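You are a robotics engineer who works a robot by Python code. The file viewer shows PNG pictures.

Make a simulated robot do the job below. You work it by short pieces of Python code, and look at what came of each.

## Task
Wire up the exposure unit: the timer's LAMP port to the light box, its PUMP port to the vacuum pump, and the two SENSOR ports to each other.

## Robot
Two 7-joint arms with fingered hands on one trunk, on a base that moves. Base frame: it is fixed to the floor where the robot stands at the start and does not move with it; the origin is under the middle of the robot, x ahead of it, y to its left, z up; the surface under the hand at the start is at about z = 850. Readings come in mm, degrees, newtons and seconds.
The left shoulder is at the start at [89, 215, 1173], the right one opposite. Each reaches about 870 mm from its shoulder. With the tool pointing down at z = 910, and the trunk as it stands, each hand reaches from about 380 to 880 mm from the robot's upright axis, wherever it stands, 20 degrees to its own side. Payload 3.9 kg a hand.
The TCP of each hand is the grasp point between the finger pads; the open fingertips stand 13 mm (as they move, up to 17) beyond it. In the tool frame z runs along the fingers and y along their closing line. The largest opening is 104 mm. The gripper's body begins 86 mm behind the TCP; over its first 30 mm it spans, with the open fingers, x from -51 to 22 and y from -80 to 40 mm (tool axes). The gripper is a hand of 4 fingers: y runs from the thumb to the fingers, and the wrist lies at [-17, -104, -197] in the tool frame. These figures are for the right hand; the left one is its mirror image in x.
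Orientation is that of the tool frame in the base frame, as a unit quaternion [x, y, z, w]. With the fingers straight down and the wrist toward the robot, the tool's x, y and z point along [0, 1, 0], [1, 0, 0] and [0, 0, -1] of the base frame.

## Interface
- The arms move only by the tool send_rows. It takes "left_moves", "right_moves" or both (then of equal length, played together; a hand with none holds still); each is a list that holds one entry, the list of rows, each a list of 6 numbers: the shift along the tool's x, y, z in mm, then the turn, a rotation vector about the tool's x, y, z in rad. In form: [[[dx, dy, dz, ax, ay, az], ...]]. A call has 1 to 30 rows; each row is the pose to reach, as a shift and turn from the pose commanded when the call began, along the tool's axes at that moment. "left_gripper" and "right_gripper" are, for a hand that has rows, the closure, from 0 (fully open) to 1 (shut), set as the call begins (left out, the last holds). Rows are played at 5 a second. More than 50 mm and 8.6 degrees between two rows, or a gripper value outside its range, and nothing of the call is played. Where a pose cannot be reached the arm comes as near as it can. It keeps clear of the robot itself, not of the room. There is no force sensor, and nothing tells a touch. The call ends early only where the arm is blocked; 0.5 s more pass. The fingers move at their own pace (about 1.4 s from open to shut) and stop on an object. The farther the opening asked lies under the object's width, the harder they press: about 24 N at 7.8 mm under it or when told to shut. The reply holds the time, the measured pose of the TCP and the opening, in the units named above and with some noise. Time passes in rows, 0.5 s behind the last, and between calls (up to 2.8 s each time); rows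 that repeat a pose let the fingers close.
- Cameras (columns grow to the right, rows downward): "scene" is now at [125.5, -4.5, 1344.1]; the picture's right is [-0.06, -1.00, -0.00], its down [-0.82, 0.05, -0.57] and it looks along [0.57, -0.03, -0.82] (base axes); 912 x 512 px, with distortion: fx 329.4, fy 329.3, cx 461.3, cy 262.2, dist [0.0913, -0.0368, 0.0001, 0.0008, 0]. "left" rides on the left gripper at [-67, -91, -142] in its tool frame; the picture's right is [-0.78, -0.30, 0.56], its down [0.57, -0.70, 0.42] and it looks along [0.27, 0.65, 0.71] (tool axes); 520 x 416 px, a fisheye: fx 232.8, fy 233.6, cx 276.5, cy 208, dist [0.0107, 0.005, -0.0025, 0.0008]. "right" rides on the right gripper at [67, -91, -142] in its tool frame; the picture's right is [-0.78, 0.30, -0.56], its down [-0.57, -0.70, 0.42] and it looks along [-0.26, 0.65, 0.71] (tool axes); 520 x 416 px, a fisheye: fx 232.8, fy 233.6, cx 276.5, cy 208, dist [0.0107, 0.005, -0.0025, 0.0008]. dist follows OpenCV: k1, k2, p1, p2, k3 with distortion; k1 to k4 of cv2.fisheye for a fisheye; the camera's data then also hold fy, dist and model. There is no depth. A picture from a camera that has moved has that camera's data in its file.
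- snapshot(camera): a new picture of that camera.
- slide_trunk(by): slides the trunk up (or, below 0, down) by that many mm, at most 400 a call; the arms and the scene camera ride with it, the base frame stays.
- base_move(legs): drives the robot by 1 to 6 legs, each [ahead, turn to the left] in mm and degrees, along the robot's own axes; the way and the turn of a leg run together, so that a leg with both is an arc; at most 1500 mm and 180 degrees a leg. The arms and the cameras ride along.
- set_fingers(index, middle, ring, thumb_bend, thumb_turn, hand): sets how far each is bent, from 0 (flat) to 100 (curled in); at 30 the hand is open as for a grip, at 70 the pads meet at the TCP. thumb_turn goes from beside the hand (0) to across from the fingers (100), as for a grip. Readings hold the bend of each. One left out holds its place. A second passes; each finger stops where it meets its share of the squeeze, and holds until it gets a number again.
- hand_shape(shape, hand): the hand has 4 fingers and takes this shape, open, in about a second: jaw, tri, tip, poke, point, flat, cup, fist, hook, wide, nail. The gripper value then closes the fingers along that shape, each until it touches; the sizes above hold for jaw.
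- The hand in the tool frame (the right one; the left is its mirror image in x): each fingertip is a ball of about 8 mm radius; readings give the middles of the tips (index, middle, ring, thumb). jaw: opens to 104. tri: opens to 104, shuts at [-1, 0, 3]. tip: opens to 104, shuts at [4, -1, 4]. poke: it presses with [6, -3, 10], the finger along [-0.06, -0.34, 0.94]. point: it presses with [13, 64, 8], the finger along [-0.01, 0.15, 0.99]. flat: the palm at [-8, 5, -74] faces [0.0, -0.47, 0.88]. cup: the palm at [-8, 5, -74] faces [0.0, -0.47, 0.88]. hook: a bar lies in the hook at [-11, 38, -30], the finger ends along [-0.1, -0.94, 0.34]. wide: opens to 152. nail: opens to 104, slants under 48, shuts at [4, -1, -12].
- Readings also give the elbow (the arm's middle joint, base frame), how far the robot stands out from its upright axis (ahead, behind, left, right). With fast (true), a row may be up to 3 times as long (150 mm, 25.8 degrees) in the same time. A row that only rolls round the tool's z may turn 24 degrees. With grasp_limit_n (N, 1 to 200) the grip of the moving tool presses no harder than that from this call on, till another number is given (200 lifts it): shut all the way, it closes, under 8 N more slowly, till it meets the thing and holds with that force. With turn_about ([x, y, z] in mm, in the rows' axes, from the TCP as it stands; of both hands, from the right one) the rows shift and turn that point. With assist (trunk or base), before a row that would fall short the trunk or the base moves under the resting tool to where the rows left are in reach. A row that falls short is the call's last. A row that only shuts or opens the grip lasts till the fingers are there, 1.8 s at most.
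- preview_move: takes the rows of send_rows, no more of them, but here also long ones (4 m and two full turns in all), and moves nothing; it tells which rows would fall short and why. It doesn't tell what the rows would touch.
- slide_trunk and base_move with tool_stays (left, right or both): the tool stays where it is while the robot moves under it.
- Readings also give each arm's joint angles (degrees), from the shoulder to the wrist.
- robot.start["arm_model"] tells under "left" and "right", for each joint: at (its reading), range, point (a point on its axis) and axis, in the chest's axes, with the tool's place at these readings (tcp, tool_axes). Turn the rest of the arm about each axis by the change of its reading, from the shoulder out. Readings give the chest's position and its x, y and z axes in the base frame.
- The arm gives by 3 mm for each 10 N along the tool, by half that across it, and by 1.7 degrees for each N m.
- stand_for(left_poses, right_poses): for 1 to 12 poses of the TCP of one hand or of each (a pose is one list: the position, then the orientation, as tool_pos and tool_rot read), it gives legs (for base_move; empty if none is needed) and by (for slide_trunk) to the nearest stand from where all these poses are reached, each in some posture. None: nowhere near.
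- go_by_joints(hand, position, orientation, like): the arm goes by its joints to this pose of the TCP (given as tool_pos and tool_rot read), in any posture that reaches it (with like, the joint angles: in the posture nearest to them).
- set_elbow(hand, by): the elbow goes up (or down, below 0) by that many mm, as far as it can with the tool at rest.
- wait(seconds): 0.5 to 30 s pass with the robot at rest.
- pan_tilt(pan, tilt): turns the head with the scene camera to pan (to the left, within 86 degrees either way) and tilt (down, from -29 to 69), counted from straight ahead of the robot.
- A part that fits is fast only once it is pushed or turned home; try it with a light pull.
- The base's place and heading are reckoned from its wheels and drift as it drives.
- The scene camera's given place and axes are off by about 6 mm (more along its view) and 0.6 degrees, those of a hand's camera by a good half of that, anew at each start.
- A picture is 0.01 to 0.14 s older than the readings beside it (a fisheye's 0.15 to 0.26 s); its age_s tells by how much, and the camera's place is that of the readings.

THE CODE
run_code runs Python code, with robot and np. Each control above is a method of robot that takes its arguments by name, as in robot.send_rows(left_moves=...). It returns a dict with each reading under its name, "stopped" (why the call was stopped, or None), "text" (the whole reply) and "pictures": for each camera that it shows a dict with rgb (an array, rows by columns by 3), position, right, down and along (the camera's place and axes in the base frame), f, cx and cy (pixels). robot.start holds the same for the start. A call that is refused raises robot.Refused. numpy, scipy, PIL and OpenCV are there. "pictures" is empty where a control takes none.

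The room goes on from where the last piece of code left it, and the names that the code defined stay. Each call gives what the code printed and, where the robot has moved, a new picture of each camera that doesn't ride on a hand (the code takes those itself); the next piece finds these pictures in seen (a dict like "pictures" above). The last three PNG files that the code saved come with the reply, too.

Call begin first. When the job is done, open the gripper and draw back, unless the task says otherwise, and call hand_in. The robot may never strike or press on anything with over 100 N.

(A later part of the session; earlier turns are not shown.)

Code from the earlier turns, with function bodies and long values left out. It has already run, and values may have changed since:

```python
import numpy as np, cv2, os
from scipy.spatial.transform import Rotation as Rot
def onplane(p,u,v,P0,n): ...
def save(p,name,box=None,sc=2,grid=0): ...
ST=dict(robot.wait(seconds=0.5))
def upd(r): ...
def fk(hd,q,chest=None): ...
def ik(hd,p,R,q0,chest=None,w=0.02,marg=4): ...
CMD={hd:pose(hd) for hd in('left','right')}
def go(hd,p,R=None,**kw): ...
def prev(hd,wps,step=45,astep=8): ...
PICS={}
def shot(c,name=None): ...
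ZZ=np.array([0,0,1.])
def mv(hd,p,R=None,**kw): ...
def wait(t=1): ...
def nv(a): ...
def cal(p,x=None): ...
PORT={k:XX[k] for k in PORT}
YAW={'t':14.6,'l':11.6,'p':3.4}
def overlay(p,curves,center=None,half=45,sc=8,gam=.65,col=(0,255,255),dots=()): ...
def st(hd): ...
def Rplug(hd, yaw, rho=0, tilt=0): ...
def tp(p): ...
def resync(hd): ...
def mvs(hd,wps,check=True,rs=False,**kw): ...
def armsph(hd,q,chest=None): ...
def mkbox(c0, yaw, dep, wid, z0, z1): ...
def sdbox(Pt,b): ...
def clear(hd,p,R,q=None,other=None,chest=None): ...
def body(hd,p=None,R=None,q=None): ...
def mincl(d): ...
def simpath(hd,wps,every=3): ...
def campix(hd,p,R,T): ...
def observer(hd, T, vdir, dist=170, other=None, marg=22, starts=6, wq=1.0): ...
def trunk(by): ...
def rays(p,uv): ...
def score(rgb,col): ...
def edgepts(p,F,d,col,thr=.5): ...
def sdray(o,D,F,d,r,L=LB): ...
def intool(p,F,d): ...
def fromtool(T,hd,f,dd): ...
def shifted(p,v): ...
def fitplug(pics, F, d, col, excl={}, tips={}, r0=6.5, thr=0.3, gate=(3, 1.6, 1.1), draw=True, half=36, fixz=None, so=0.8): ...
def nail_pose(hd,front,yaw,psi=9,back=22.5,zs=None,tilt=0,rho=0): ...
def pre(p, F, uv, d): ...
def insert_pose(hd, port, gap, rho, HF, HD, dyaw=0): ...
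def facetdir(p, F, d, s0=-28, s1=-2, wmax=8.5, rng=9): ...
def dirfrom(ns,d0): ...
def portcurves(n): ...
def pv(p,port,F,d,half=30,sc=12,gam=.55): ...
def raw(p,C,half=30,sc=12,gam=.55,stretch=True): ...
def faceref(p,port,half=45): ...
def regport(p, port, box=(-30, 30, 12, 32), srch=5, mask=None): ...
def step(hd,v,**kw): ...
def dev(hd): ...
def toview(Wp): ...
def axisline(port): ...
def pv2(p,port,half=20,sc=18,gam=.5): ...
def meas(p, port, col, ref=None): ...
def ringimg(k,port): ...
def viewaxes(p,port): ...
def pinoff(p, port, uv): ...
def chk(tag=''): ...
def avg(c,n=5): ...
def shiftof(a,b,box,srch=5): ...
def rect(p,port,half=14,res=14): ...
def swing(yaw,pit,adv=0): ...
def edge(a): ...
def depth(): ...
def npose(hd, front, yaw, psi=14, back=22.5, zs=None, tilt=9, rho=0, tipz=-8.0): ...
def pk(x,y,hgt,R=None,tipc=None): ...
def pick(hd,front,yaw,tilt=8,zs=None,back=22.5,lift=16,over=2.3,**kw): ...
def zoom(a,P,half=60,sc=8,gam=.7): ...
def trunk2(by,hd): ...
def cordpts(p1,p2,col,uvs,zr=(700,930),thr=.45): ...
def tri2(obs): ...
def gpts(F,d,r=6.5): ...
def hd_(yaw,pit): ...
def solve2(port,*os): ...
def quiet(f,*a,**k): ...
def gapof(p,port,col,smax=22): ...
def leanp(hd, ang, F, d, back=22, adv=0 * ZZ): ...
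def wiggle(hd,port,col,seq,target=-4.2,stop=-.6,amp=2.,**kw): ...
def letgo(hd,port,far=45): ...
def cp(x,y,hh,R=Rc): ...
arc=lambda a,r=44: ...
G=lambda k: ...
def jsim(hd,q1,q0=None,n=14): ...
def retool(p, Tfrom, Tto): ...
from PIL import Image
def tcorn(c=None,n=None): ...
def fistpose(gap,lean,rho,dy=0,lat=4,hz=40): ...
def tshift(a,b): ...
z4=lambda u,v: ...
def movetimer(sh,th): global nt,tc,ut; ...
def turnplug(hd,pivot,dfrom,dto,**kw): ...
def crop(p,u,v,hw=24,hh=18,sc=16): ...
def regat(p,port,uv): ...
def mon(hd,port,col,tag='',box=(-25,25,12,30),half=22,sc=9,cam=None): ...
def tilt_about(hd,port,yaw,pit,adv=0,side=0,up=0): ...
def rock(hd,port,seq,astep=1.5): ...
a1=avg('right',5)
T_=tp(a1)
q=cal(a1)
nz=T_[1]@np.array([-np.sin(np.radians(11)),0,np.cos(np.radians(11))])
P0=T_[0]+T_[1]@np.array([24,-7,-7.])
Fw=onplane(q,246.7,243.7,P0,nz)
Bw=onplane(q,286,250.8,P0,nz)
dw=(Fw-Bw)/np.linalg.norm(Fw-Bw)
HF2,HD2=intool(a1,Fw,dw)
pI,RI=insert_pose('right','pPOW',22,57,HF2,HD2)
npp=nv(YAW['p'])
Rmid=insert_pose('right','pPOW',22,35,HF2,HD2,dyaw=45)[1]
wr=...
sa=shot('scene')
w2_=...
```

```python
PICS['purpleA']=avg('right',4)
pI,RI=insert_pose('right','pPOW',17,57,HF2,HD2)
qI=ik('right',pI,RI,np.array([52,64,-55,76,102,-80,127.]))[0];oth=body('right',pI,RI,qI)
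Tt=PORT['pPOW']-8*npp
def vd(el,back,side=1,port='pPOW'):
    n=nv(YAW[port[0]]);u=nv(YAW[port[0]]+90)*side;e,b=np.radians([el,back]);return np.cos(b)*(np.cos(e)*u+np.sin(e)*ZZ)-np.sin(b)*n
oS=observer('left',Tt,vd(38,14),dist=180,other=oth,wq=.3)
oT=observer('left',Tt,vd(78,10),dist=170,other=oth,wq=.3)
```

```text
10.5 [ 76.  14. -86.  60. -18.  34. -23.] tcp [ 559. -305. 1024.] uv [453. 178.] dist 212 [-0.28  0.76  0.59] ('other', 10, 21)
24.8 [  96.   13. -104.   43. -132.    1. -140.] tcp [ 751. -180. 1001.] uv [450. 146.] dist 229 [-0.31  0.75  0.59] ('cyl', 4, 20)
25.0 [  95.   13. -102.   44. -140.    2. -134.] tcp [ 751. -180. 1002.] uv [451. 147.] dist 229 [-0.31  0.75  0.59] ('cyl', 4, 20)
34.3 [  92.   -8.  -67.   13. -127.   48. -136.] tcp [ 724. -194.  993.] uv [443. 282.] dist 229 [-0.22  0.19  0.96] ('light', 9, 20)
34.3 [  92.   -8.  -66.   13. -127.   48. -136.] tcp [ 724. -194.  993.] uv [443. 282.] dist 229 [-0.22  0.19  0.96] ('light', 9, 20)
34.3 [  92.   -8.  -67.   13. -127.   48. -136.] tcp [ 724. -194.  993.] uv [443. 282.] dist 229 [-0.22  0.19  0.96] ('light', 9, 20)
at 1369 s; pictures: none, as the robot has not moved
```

```python
for el,bk,ds in((68,15,200),(72,25,210),(38,12,190),(36,22,190)):
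    print(el,bk,ds);o_=observer('left',Tt,vd(el,bk),dist=ds,other=oth,wq=.15,starts=14,marg=20);globals()['o_%d_%d'%(el,bk)]=o_
```

```text
68 15 200
8.8 [  95.   -0.  -95.   23.  -96.   37. -155.] tcp [ 728. -184.  992.] uv [454. 220.] dist 227 [-0.29  0.34  0.89] ('light', 9, 18)
8.8 [  95.   -0.  -94.   23.  -97.   38. -155.] tcp [ 729. -184.  992.] uv [454. 220.] dist 227 [-0.29  0.34  0.89] ('light', 9, 18)
8.8 [  94.    0.  -91.   23. -100.   38. -155.] tcp [ 729. -184.  992.] uv [454. 220.] dist 227 [-0.29  0.34  0.89] ('light', 9, 18)
72 25 210
1.2 [  98.    4.  -93.   41. -124.   45. -122.] tcp [ 707. -190.  996.] uv [448. 235.] dist 220 [-0.44  0.25  0.86] ('light', 9, 20)
1.3 [  99.    4.  -96.   42. -122.   44. -121.] tcp [ 706. -190.  995.] uv [446. 235.] dist 221 [-0.44  0.26  0.86] ('light', 9, 19)
1.7 [ 101.    5. -100.   44. -121.   42. -112.] tcp [ 705. -192.  996.] uv [444. 249.] dist 223 [-0.44  0.26  0.86] ('light', 9, 19)
38 12 190
3.9 [ 74.  11. -81.  55. -27.  39. -19.] tcp [ 562. -305. 1022.] uv [450. 181.] dist 210 [-0.25  0.76  0.6 ] ('other', 10, 19)
3.9 [ 75.  12. -83.  55. -24.  38. -20.] tcp [ 562. -305. 1022.] uv [450. 181.] dist 210 [-0.25  0.76  0.6 ] ('other', 10, 19)
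3.9 [ 75.  12. -84.  55. -23.  38. -20.] tcp [ 562. -305. 1022.] uv [450. 181.] dist 210 [-0.25  0.76  0.6 ] ('other', 10, 19)
36 22 190
8.0 [ 69.  14. -79.  64. -36.  24. -10.] tcp [ 556. -309. 1022.] uv [454. 190.] dist 218 [-0.41  0.74  0.54] ('other', 10, 19)
8.0 [ 69.  13. -78.  64. -38.  24.  -9.] tcp [ 556. -309. 1022.] uv [454. 190.] dist 218 [-0.41  0.74  0.54] ('other', 10, 19)
8.0 [ 69.  14. -79.  65. -35.  23. -10.] tcp [ 556. -309. 1022.] uv [454. 190.] dist 218 [-0.41  0.74  0.54] ('other', 10, 19)
at 1369 s; pictures: none, as the robot has not moved
```

```python
def obs_from(hd,q0,*a,**k):
    old=ST[hd+'_joint angles'];ST[hd+'_joint angles']=list(q0)
    try: return observer(hd,*a,**k)
    finally: ST[hd+'_joint angles']=old
pT_,RT_,qT_=o_72_25[0]
for bk in(16,24,30):
    oS=obs_from('left',qT_,Tt,vd(38,bk),dist=205,other=oth,wq=.3,starts=3,marg=20);globals()['oS%d'%bk]=oS
print(np.round(RT_,2))
```

```text
6.8 [  94.   14. -101.   45. -133.    1. -140.] tcp [ 744. -183. 1000.] uv [446. 158.] dist 230 [-0.33  0.74  0.59] ('cyl', 4, 19)
19.9 [ 116.   -4. -132.   44. -147.  -29. -149.] tcp [ 643. -259.  987.] uv [339. 220.] dist 249 [-0.32  0.76  0.57] ('other', 4, 18)
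1165.7 [  77.   11.  -91.   61. -107.   50.   -5.] tcp [ 546. -196.  829.] uv [460. 319.] dist 208 [-0.44  0.77  0.47] ('table', 3, -30)
3.4 [ 108.    7. -116.   53. -133.   24. -134.] tcp [ 731. -159.  995.] uv [396.  80.] dist 222 [-0.45  0.69  0.56] ('cyl', 4, 19)
10.7 [ 110.    1. -120.   46. -146.  -44. -164.] tcp [ 562. -305. 1004.] uv [418. 315.] dist 232 [-0.44  0.7   0.56] ('timer', 6, 19)
1193.3 [  75.   24.  -93.   77. -108.   43.  -28.] tcp [ 503. -160.  828.] uv [510. 215.] dist 243 [-0.51  0.75  0.41] ('table', 3, -32)
1.8 [ 110.    5. -118.   56. -135.   35. -131.] tcp [ 717. -155.  995.] uv [383.  71.] dist 216 [-0.54  0.65  0.53] ('light', 9, 19)
14.1 [ 110.    5. -114.   55. -148.  -32. -164.] tcp [ 557. -308. 1004.] uv [415. 320.] dist 238 [-0.53  0.66  0.53] ('timer', 6, 19)
1175.4 [  75.   24.  -94.   77. -105.   41.  -41.] tcp [ 489. -165.  828.] uv [504. 153.] dist 241 [-0.56  0.71  0.42] ('table', 3, -31)
[[ 0.3  0.9  0.3]
 [ 0.9 -0.3  0.1]
 [ 0.2  0.3 -0.9]]
at 1369 s; pictures: none, as the robot has not moved
```

```python
resync('right')
go('right',pI+[0,0,110],RI,step=10,verbose=False);wait(.6);D0=dev('right')[0];print(D0)
for z_ in(80,55,30,12,2):
    go('right',pI+[0,0,z_],RI,step=6,verbose=False);wait(.5);d_=dev('right');print(z_,d_[0]-D0,d_[1])
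    if np.linalg.norm(d_[0]-D0)>2.8: break
st('right');print(ST['right_joint angles'])
a1=avg('right',4);save(a1,'r.png');save(shot('scene'),'s2.png',(400,100,800,420),3)
resync('left')
wl=[(np.array([540,300,1110.]),Rplug('left',-35,20,0)),(np.array([660,-60,1090.]),RT_),(pT_+[-10,10,55],RT_),(pT_,RT_)]
simpath('left',wl,every=4)
```

```text
[-1.2 -1.1 -0.7]
80 [-1.9 -0.4 -2. ] [-0.1 -0.1 -0. ]
55 [-0.9 -0.  -0.8] [-0.2 -0.   0. ]
30 [ 0.3  0.1 -1. ] [-0.2 -0.1 -0. ]
12 [-1.  -0.1 -1.3] [-0.2 -0.  -0. ]
2 [ 0.3  0.6 -1.9] [-0.2 -0.   0. ]
right [ 618.9 -280.7  890.3] w 7.8 [[8.1, 9.4, -12.4], [-11.1, -2.3, -56.3], [-29.9, -3.7, -63.8], [0.4, -14.9, -12.3]] [75.0, 100.0, 100.0, 50.0, 100.0]
[51.7, 63.0, -57.3, 77.3, 102.8, -76.7, 126.1]
[ 459.  536. 1062.] 0.0 [  27.  111.  -36.   84.  -81.   80. -102.] el [ 101.  496. 1324.] ('wallB', 11, 109)
[ 495.  431. 1083.] 0.0 [ 74. 104. -73.  95. -88.  86. -99.] el [ 138.  495. 1320.] ('wallB', 11, 115)
[ 531.  326. 1105.] 0.0 [ 95.  91. -88.  96. -88.  87. -98.] el [ 199.  472. 1336.] ('wallB', 3, 112)
[ 568.  217. 1105.] 0.0 [101.  78. -90.  99. -96.  80. -99.] el [ 256.  434. 1350.] ('wallB', 3, 102)
[ 605.  106. 1099.] 0.0 [ 104.   63.  -92.   98. -107.   71. -102.] el [ 307.  377. 1358.] ('wallB', 4, 93)
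[ 642.   -5. 1093.] 0.0 [ 108.   47.  -95.   91. -117.   58. -109.] el [ 344.  304. 1362.] ('wallB', 4, 92)
[ 675. -108. 1074.] 0.0 [ 110.   28. -100.   73. -118.   49. -113.] el [ 364.  211. 1350.] ('wallB', 4, 92)
[ 702. -185. 1023.] 0.0 [ 104.    7. -100.   46. -116.   45. -120.] el [ 362.  121. 1288.] ('cyl', 6, 26)
[ 707. -190.  996.] 0.0 [ 101.    3. -100.   41. -117.   43. -120.] el [ 360.  109. 1266.] ('light', 9, 20)
worst ('light', 9, 20)
at 1380 s; pictures: scene, r.png, s2.png
```

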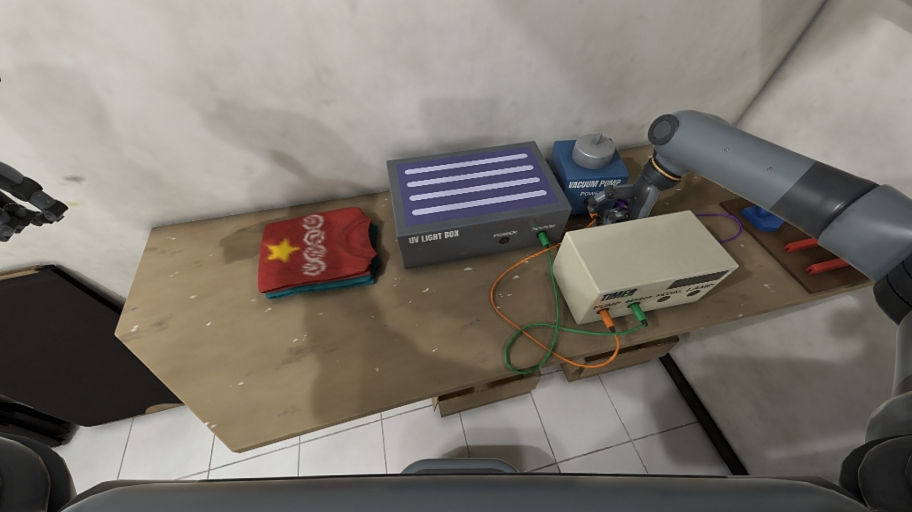

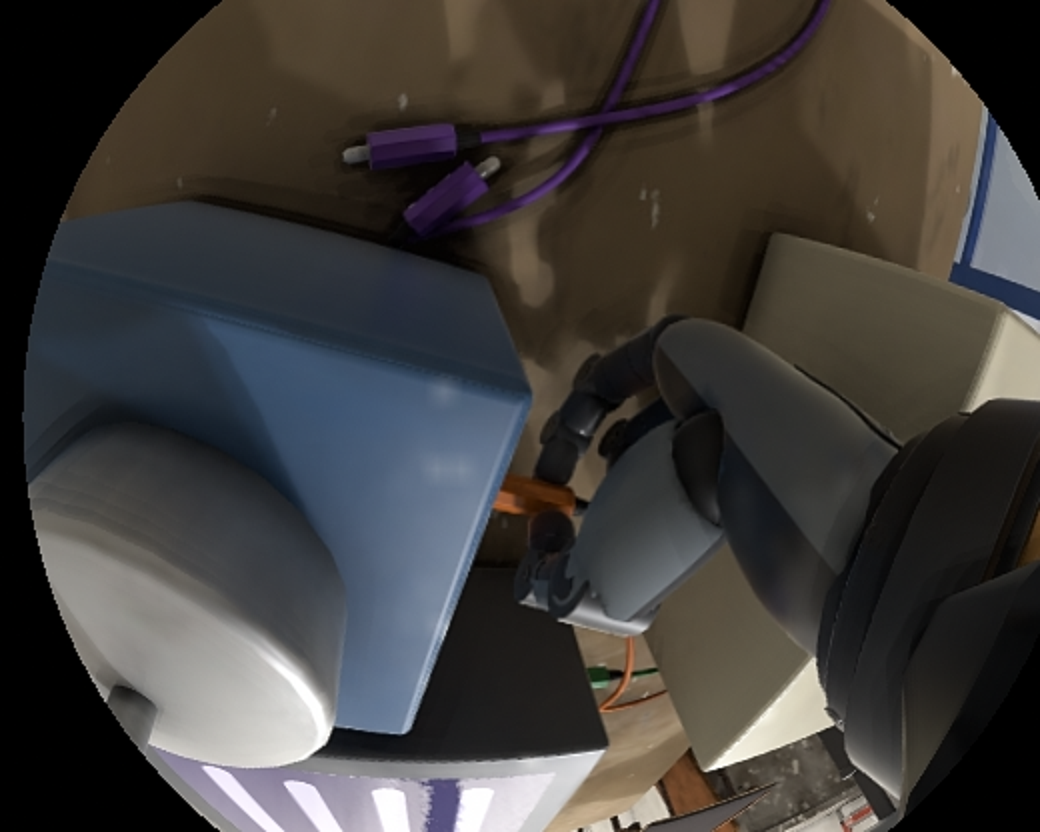

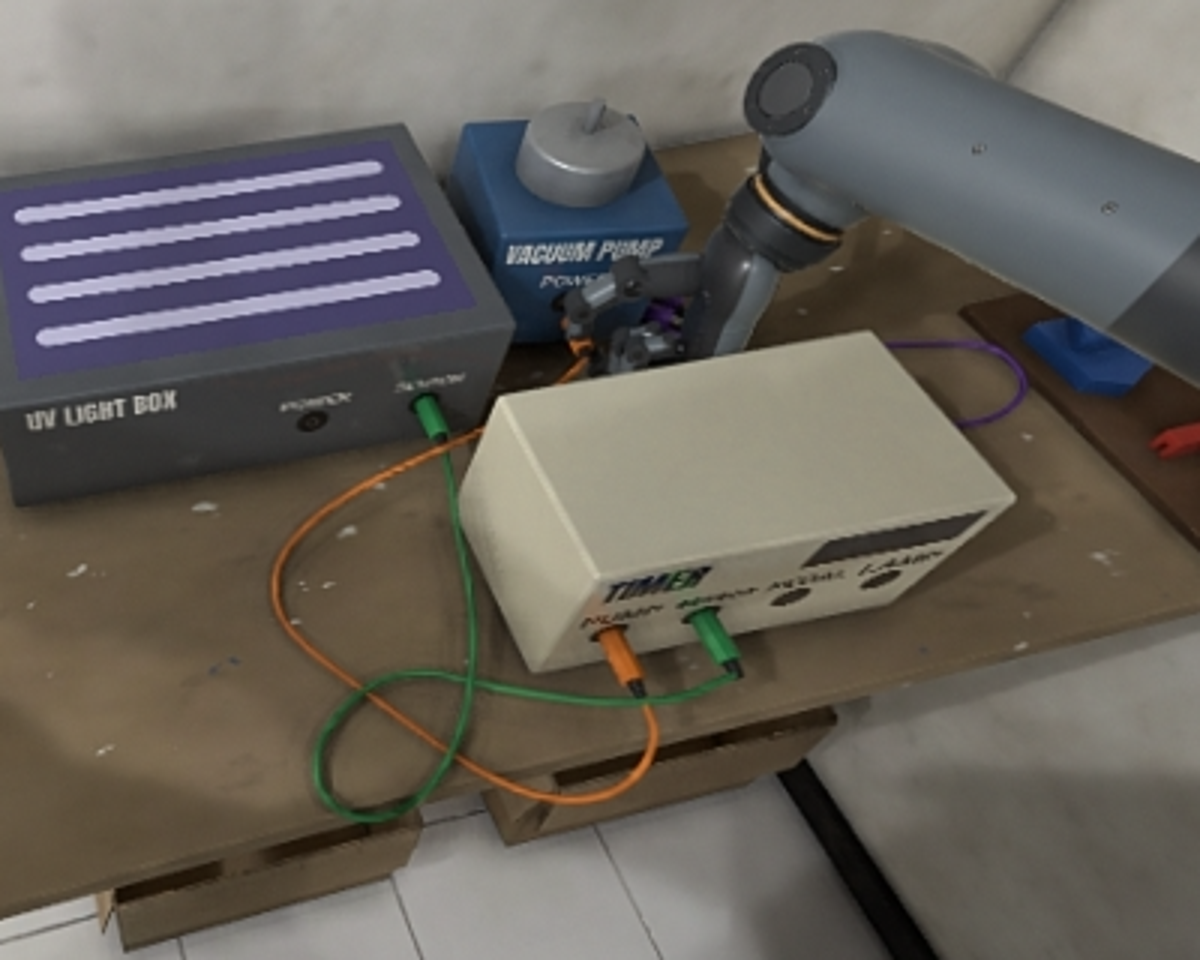

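```python
PICS['purpleB']=a1
upd(robot.hand_shape(shape='fist',hand='left'))
mvs('left',wl[:3],step=35,astep=6);mvs('left',wl[3:],step=10);wait(1)
b1=avg('left',5);q1=regport(b1,'pPOW',box=(-28,28,12,32))
Image.fromarray(np.hstack([pv2(q1,'pPOW',half=25,sc=14),overlay(q1,axisline('pPOW'),center=PORT['pPOW']-25*npp,half=50,sc=7)])).save('a.png');save(b1,'l.png')
```

```text
left at [ 698.9 -180.5 1047.8] err [ 2.  -0.3 -2.9] 0.43 w 0.0 q [  92.6   11.2  -73.7   52.5 -137.    56.5 -128.6] el [374.6, 153.4, 1250.0]
left at [ 708.3 -189.4  995. ] err [ 1.4  0.8 -0.7] 0.21 w 0.0 q [  89.5    4.8  -75.9   43.1 -139.8   50.6 -127.7] el [367.2, 128.1, 1225.0]
port px [439.48 231.77] shift [-1.48  0.18] ncc 0.85
at 1390 s; pictures: scene, a.png, l.png
```

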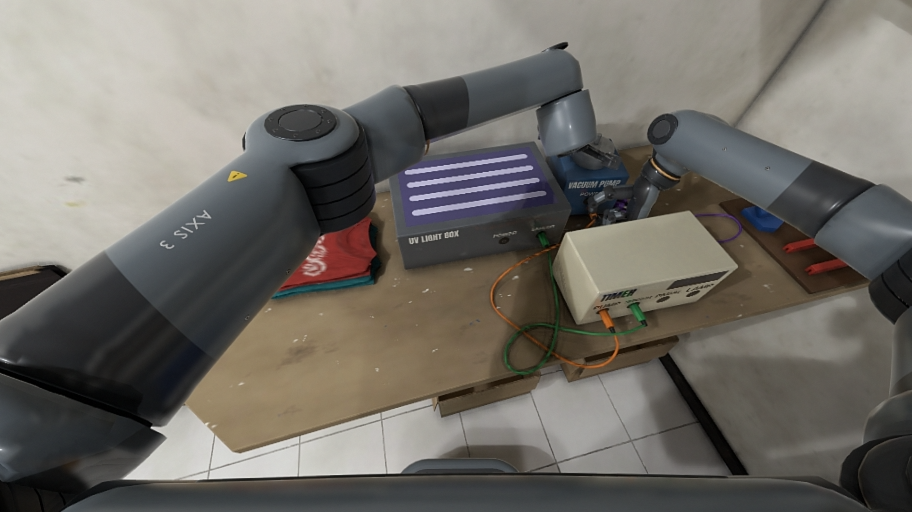

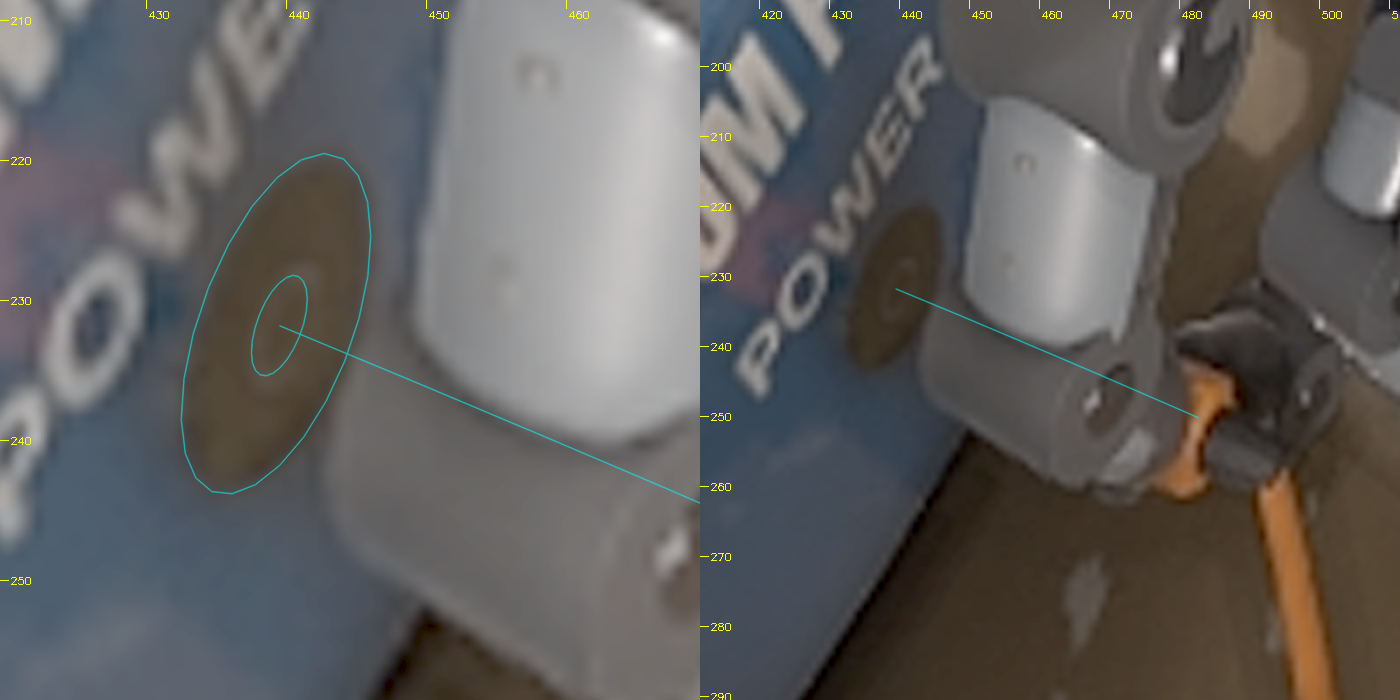

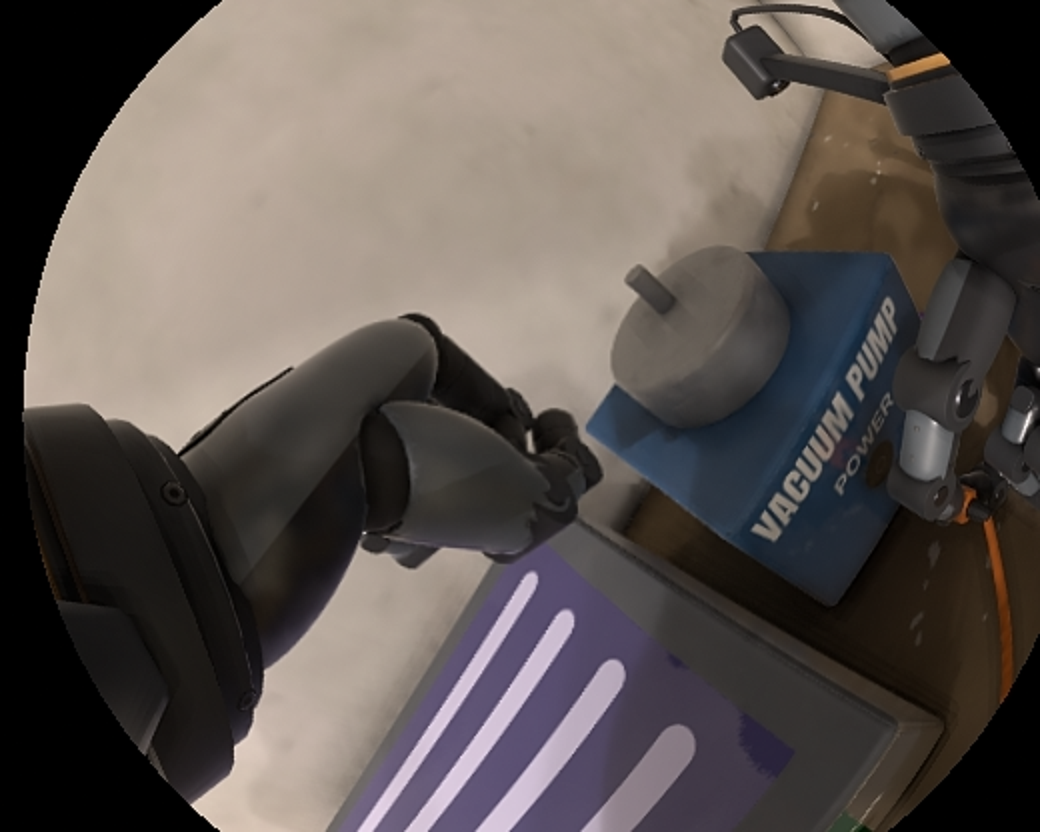

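```python
oth=body('right')
for el,bk,ds in((70,4,220),(85,4,230),(60,5,210),(34,8,200)):
    print(el,bk,ds);o_=observer('left',Tt,vd(el,bk),dist=ds,other=oth,wq=.15,starts=16,marg=18);globals()['o_%d_%d'%(el,bk)]=o_
```

```text
70 4 220
2.0 [ 87.  -5. -75.  26. -54.  71. -35.] tcp [ 530. -327. 1027.] uv [409.  96.] dist 233 [-0.09  0.34  0.94] ('timer', 4, 17)
8.2 [  88.    1.  -81.   20.  -98.   33. -132.] tcp [ 736. -203.  987.] uv [404. 329.] dist 249 [-0.1   0.33  0.94] ('light', 9, 17)
8.2 [  88.    1.  -81.   20.  -98.   33. -132.] tcp [ 736. -203.  987.] uv [404. 329.] dist 249 [-0.1   0.33  0.94] ('light', 9, 17)
85 4 230
5.1 [  96.  -12.  -69.   13. -131.   68.  -92.] tcp [ 690. -187.  992.] uv [397. 331.] dist 248 [-0.1   0.09  0.99] ('light', 10, 17)
5.1 [  96.  -12.  -69.   13. -131.   68.  -92.] tcp [ 690. -187.  992.] uv [397. 331.] dist 248 [-0.1   0.09  0.99] ('light', 10, 17)
5.1 [  96.  -12.  -69.   13. -131.   68.  -92.] tcp [ 690. -187.  992.] uv [397. 331.] dist 248 [-0.1   0.09  0.99] ('light', 10, 17)
60 5 210
19.3 [  80.    7.  -74.   28.  -90.   20. -152.] tcp [ 741. -203.  989.] uv [404. 332.] dist 254 [-0.14  0.48  0.87] ('light', 9, 15)
19.3 [  80.    7.  -74.   28.  -90.   20. -152.] tcp [ 741. -203.  989.] uv [404. 332.] dist 254 [-0.14  0.48  0.87] ('light', 9, 15)
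19.3 [  80.    7.  -74.   28.  -90.   20. -152.] tcp [ 741. -203.  989.] uv [404. 332.] dist 254 [-0.14  0.48  0.87] ('light', 9, 15)
34 8 200
0.5 [ 60.   7. -61.  52. -46.  44. -27.] tcp [ 573. -295. 1034.] uv [434. 139.] dist 207 [-0.19  0.81  0.55] ('other', 10, 18)
6.6 [  96.   -5. -118.   15. -140.  -61. -163.] tcp [ 636. -287. 1044.] uv [447. 240.] dist 219 [-0.19  0.81  0.55] ('cyl', 8, 17)
13.2 [  97.    5. -119.   29. -132.  -17. -127.] tcp [ 761. -185.  999.] uv [445. 146.] dist 235 [-0.21  0.81  0.54] ('cyl', 4, 17)
at 1390 s; pictures: none, as the robot has not moved
```

```python
pS1,RS1,qS1=o_34_8[0];pT1,RT1,qT1=o_70_4[0]
from scipy.spatial.transform import Slerp
def rmid(Ra,Rb,t=.5): return Slerp([0,1],Rot.from_matrix([Ra,Rb]))(t).as_matrix()
resync('left');p0,R0=CMD['left']
wl=[(p0+[-25,15,55],R0),(np.array([620,-215,1075.]),rmid(R0,RS1)),(pS1+[-5,30,25],RS1),(pS1,RS1)]
w_=simpath('left',wl,every=2)
if w_[2]>14:
    mvs('left',wl[:3],step=20,astep=5);mvs('left',wl[3:],step=8);wait(1)
    b2=avg('left',5);q2=regport(b2,'pPOW',box=(-28,28,12,32))
    Image.fromarray(np.hstack([pv2(q2,'pPOW',half=25,sc=14),overlay(q2,axisline('pPOW'),center=PORT['pPOW']-25*npp,half=50,sc=7)])).save('a.png');save(b2,'l.png')
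```

```text
[ 700. -184. 1014.] 0.0 [ 104.    7. -101.   47. -117.   44. -118.] el [ 362.  120. 1286.] ('cyl', 6, 26)
[ 683. -174. 1050.] 0.0 [ 108.   13. -100.   56. -116.   48. -116.] el [ 363.  142. 1320.] ('cyl', 6, 47)
[ 671. -182. 1055.] 0.0 [ 113.   14. -105.   67. -130.   44. -108.] el [ 356.  142. 1342.] ('cyl', 6, 41)
[ 658. -190. 1060.] 0.0 [ 115.   15. -107.   77. -147.   45. -101.] el [ 352.  143. 1354.] ('cyl', 6, 42)
[ 645. -199. 1065.] 0.0 [ 129.    7. -123.   83. -160.   44.  -78.] el [ 314.   90. 1391.] ('cyl', 10, 46)
[ 633. -207. 1070.] 14.5 [ 147.  -19. -143.   85. -160.   47.  -50.] el [ 221.  -18. 1376.] ('cyl', 10, 55)
[ 620. -215. 1075.] 41.8 [ 149.  -19. -139.   86. -160.   52.  -63.] el [ 215.  -20. 1379.] ('cyl', 10, 68)
[ 610. -225. 1072.] 71.8 [ 149.  -19. -136.   87. -160.   53.  -77.] el [ 211.  -21. 1380.] ('light', 11, 46)
[ 599. -235. 1068.] 101.6 [ 151.  -19. -133.   87. -160.   51.  -91.] el [ 205.  -23. 1383.] ('light', 11, 23)
[ 589. -245. 1065.] 129.1 [ 152.  -19. -130.   87. -160.   46. -107.] el [ 200.  -24. 1385.] ('light', 11, 20)
[ 578. -255. 1062.] 106.7 [ 122.   17. -111.   76. -160.  -13. -168.] el [ 338.  141. 1386.] ('light', 11, 32)
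[ 568. -265. 1059.] 128.1 [ 130.    9. -118.   71. -160.  -20. -168.] el [ 312.   97. 1402.] ('timer', 3, 43)
[ 573. -295. 1034.] 125.8 [ 126.   -0. -119.   60. -160.  -22. -168.] el [ 312.   64. 1365.] ('other', 10, 18)
worst ('light', 11, 18)
left hand would fall short: row 9, 10, 11, 12, 13, 14, 15, 16, 17, 18, 19, 20, 21, 22 (row 9: the arm would meet the robot's body; short by 5.0 mm and 5.0 degrees; another posture of the arm reaches the last pose; with assist the robot looks for a place from which the rows are in reach)
left fingertips at the last pose, as now bent (base frame): [[551.0, -214.0, 1051.0], [542.0, -215.0, 1068.0], [531.0, -212.0, 1084.0], [557.0, -254.0, 1032.0]]
Traceback (most recent call last):
  File "code231", line 8, in <module>
    mvs('left',wl[:3],step=20,astep=5);mvs('left',wl[3:],step=8);wait(1)
    ~~~^^^^^^^^^^^^^^^^^^^^^^^^^^^^^^^
  File "code45", line 13, in mvs
    if not t.startswith('every row is in reach'): print(t);raise RuntimeError('preview')
                                                           ^^^^^^^^^^^^^^^^^^^^^^^^^^^^^
RuntimeError: preview
at 1391 s; pictures: scene
```

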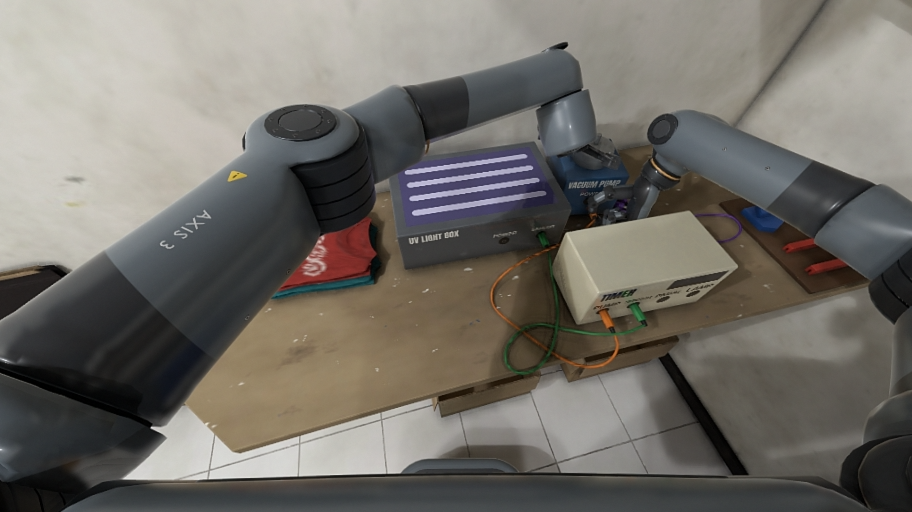

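```python
def jwps(hd,qs,n=6):
    out=[];qa=np.array(ST[hd+'_joint angles'])
    for qb in qs:
        for s_ in np.linspace(0,1,n+1)[1:]:
            p_,R_,_=fk(hd,qa+(np.array(qb)-qa)*s_);out.append((p_,R_))
        qa=np.array(qb,float)
    return out
qa=np.array([98,25,-80,65,-130,55,-122.]);qb=np.array([72,25,-65,68,-55,50,-30.])
wl=jwps('left',[qa,qb],6)+[(pS1+[-5,30,25],RS1),(pS1,RS1)]
w_=simpath('left',wl,every=3);prev('left',wl)
```

```text
[ 711. -181. 1015.] 0.0 [ 102.    7.  -99.   44. -118.   43. -119.] el [ 363.  121. 1280.] ('cyl', 6, 29)
[ 713. -149. 1068.] 0.0 [ 108.   17. -100.   56. -116.   45. -116.] el [ 366.  160. 1323.] ('wallB', 4, 66)
[ 696. -134. 1092.] 0.0 [ 108.   24.  -97.   64. -113.   47. -112.] el [ 366.  193. 1339.] ('wallB', 4, 73)
[ 662. -159. 1067.] 0.0 [ 103.   25.  -91.   65. -106.   47. -103.] el [ 373.  207. 1314.] ('cyl', 10, 75)
[ 632. -182. 1059.] 0.0 [ 97.  26. -86.  65. -99.  48. -94.] el [ 378.  217. 1291.] ('cyl', 6, 61)
[ 607. -202. 1059.] 0.0 [ 92.  26. -82.  66. -91.  49. -84.] el [ 380.  225. 1268.] ('cyl', 6, 60)
[ 588. -218. 1066.] 0.0 [ 88.  26. -78.  66. -83.  49. -73.] el [ 380.  233. 1246.] ('light', 5, 63)
[ 574. -230. 1077.] 0.0 [ 83.  26. -74.  67. -76.  49. -61.] el [ 379.  240. 1225.] ('light', 4, 63)
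[ 568. -235. 1090.] 0.0 [ 79.  26. -71.  67. -67.  50. -50.] el [ 377.  245. 1206.] ('light', 4, 69)
[ 566. -235. 1103.] 0.0 [ 76.  26. -69.  68. -58.  49. -39.] el [ 373.  251. 1189.] ('timer', 4, 77)
[ 567. -241. 1098.] 0.0 [ 71.  24. -68.  67. -49.  46. -29.] el [ 367.  250. 1161.] ('timer', 4, 75)
[ 568. -265. 1059.] 0.0 [ 64.  18. -70.  65. -34.  38. -28.] el [ 353.  232. 1120.] ('timer', 3, 43)
[ 573. -295. 1034.] 0.0 [ 67.  12. -76.  56. -24.  37. -36.] el [ 354.  198. 1123.] ('other', 10, 18)
worst ('other', 10, 18)
left hand would fall short: row 19, 20, 21 (row 19: the arm would meet the robot's body; short by 10.0 mm and 112.0 degrees; another posture of the arm reaches the last pose; with assist the robot looks for a place from which the rows are in reach)
left fingertips at the last pose, as now bent (base frame): [[555.0, -244.0, 1026.0], [547.0, -245.0, 1043.0], [536.0, -242.0, 1059.0], [562.0, -284.0, 1007.0]]
at 1391 s; pictures: scene
```

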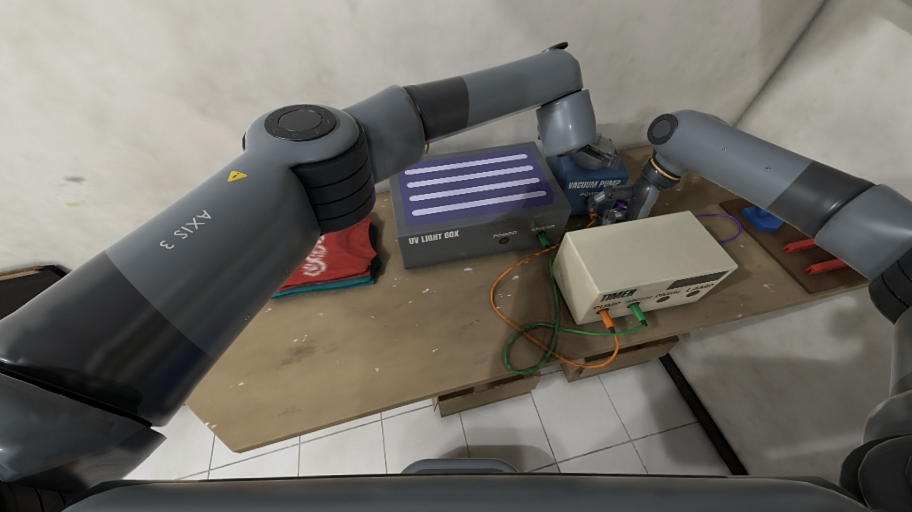

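```python
mvs('left',wl[:8],step=22,astep=5)
mvs('left',wl[8:-1],step=22,astep=5);mvs('left',wl[-1:],step=8);wait(1)
b2=avg('left',5);q2=regport(b2,'pPOW',box=(-28,28,12,32))
Image.fromarray(np.hstack([pv2(q2,'pPOW',half=25,sc=14),overlay(q2,axisline('pPOW'),center=PORT['pPOW']-25*npp,half=50,sc=7)])).save('a.png');save(b2,'l.png')
```

```text
left at [ 621.1 -192.4 1058.6] err [-1.4 -2.2  1.9] 0.51 w 0.0 q [  78.7   20.7  -57.7   67.1 -120.    62.9  -94.8] el [375.2, 223.6, 1199.3]
left at [ 565.9 -266.8 1060.8] err [-2.1 -1.5  2.1] 0.17 w 0.0 q [ 50.1   4.6 -39.6  60.  -75.2  54.7 -14.2] el [313.2, 188.5, 1056.0]
left at [ 571.1 -297.6 1033.7] err [-1.9 -2.3 -0. ] 0.17 w 0.0 q [ 52.2  -1.5 -39.8  49.6 -73.6  53.4 -20.9] el [311.4, 161.2, 1060.5]
port px [442.29 144.55] shift [-2.22 -0.14] ncc 0.47
at 1405 s; pictures: scene, a.png, l.png
```

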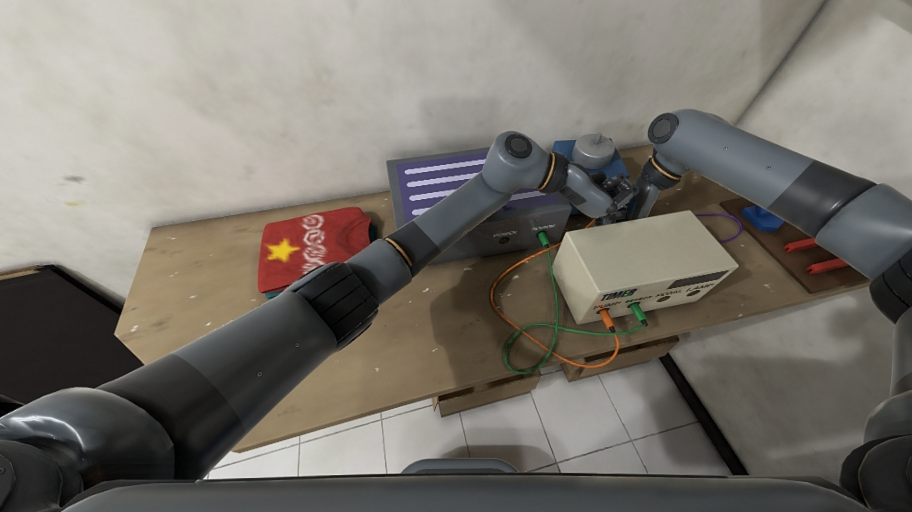

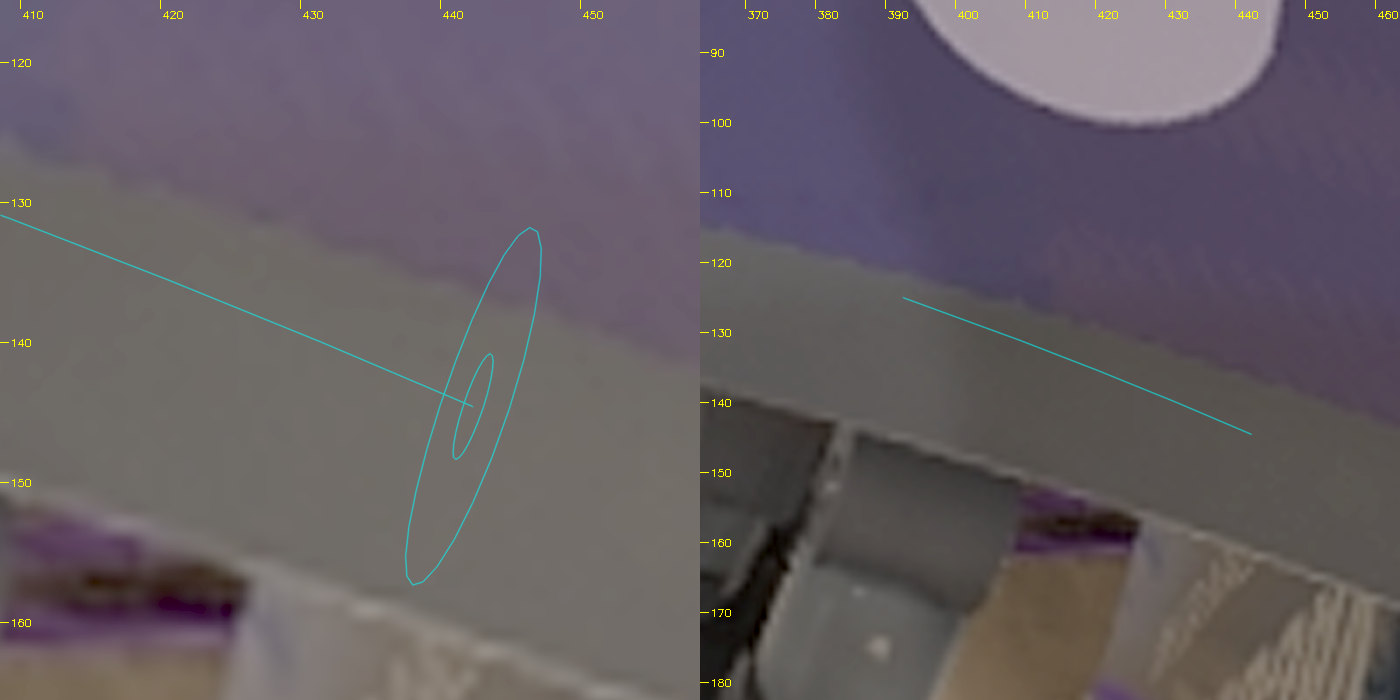

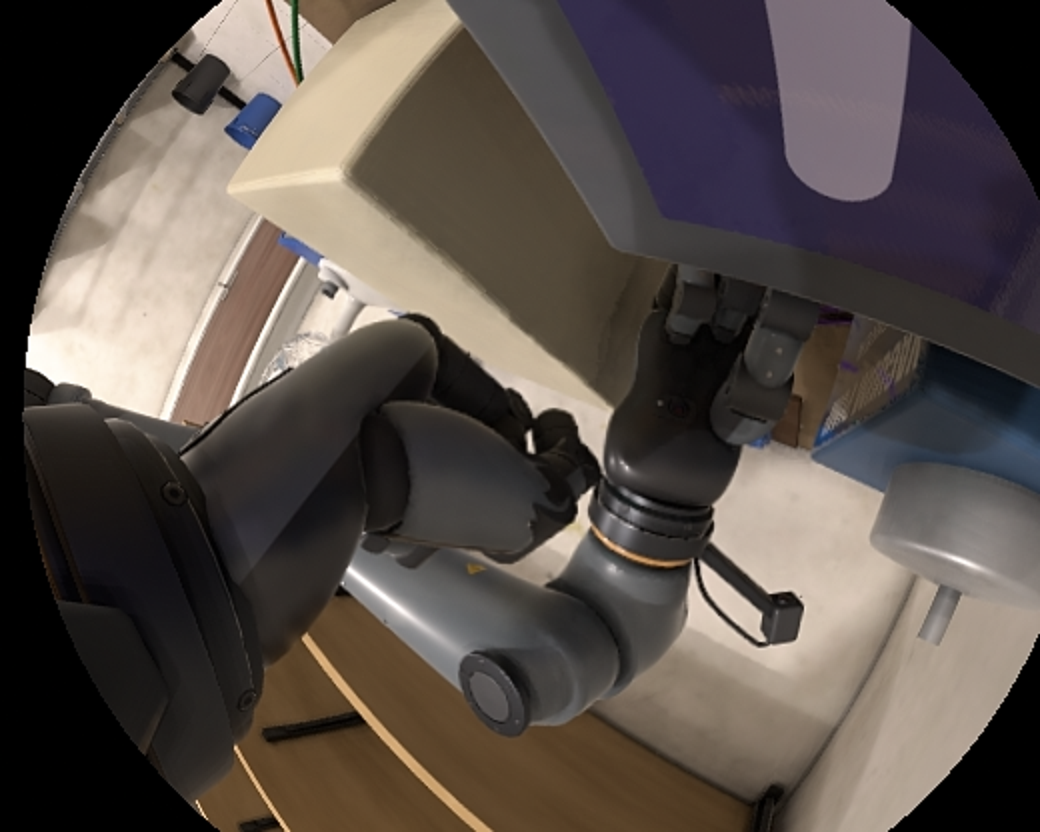

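```python
pS1=pS1+[0,0,28];mv('left',pS1,step=8);wait(1)
b2=avg('left',5);q2=regport(b2,'pPOW',box=(-28,28,12,32))
Image.fromarray(np.hstack([pv2(q2,'pPOW',half=25,sc=14),overlay(q2,axisline('pPOW'),center=PORT['pPOW']-25*npp,half=50,sc=7)])).save('a.png')
```

```text
left at [ 572.3 -297.2 1063.6] err [-0.7 -1.9  1.9] 0.23 w 0.0 q [ 54.3  -0.1 -39.9  52.4 -74.   53.4 -16.5] el [318.6, 161.1, 1066.1]
port px [446.69 118.29] shift [-1.72  0.78] ncc 0.86
at 1407 s; pictures: scene, a.png
```

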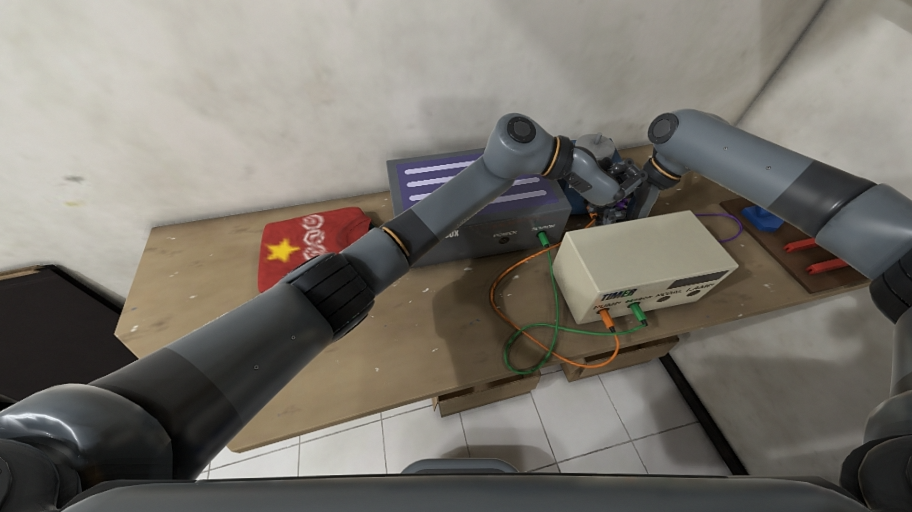

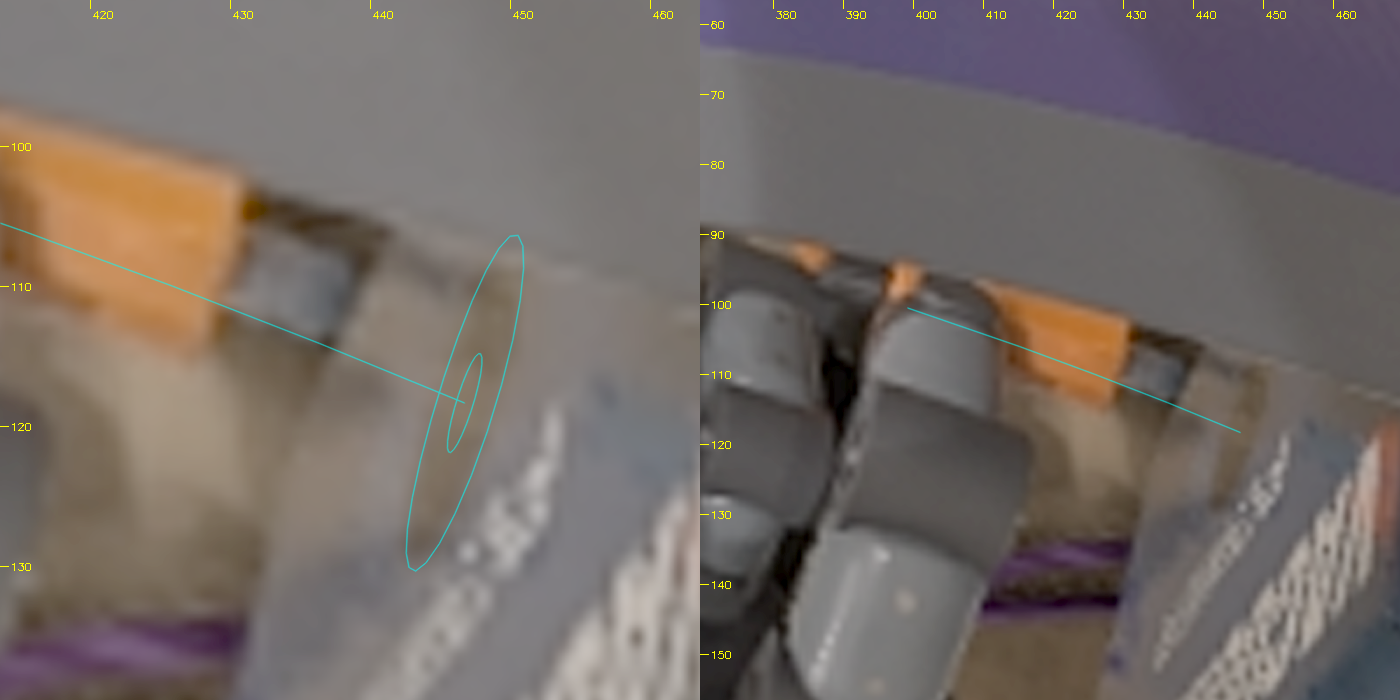

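```python
pS1=pS1+[0,0,7];mv('left',pS1,step=8);wait(1)
b2=avg('left',6);q2=regport(b2,'pPOW',box=(-28,28,12,32))
wT=[(pS1+[-15,0,0],rmid(RS1,RT1,.4)),(pT1+[0,0,25],RT1),(pT1+[0,0,4],RT1)]
w_=simpath('left',wT,every=2)
if w_[2]>14:
    mvs('left',wT,step=12,astep=4);wait(1)
    b1=avg('left',6);q1=regport(b1,'pPOW',box=(-28,28,12,32))
    Image.fromarray(np.hstack([pv2(q2,'pPOW',half=25,sc=14),pv2(q1,'pPOW',half=25,sc=14)])).save('a.png')
    Image.fromarray(np.hstack([overlay(q_,axisline('pPOW'),center=PORT['pPOW']-28*npp,half=45,sc=8) for q_ in(q2,q1)])).save('b.png')
```

```text
left at [ 570.8 -297.8 1071.1] err [-2.2 -2.5  2.4] 0.17 w 0.0 q [ 54.9   0.3 -39.9  53.1 -74.1  53.4 -15.3] el [319.3, 163.7, 1076.5]
port px [448.37 111.2 ] shift [-0.52  0.73] ncc 0.86
[ 568. -295. 1069.] 0.0 [ 66.   9. -61.  54. -49.  47. -22.] el [ 353.  188. 1121.] ('other', 10, 28)
[ 558. -295. 1069.] 0.0 [ 78.  13. -76.  52. -37.  51. -27.] el [ 371.  185. 1176.] ('other', 9, 35)
[ 544. -311. 1061.] 0.0 [ 86.   7. -82.  43. -37.  59. -30.] el [ 369.  146. 1206.] ('other', 9, 23)
[ 530. -327. 1052.] 0.0 [ 94.  -2. -92.  31. -33.  67. -36.] el [ 354.   95. 1231.] ('other', 9, 17)
[ 530. -327. 1031.] 0.0 [ 93.  -3. -94.  30. -32.  66. -37.] el [ 352.   93. 1220.] ('other', 9, 19)
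worst ('other', 9, 17)
left at [ 528.3 -329.3 1033.2] err [-2.2 -1.9  1.8] 0.35 w 0.0 q [ 83.5  -7.  -60.8  25.8 -69.8  73.7 -32.8] el [345.0, 85.1, 1190.5]
port px [415.66  90.69] shift [-0.74 -0.67] ncc 0.77
at 1413 s; pictures: scene, a.png, b.png
```

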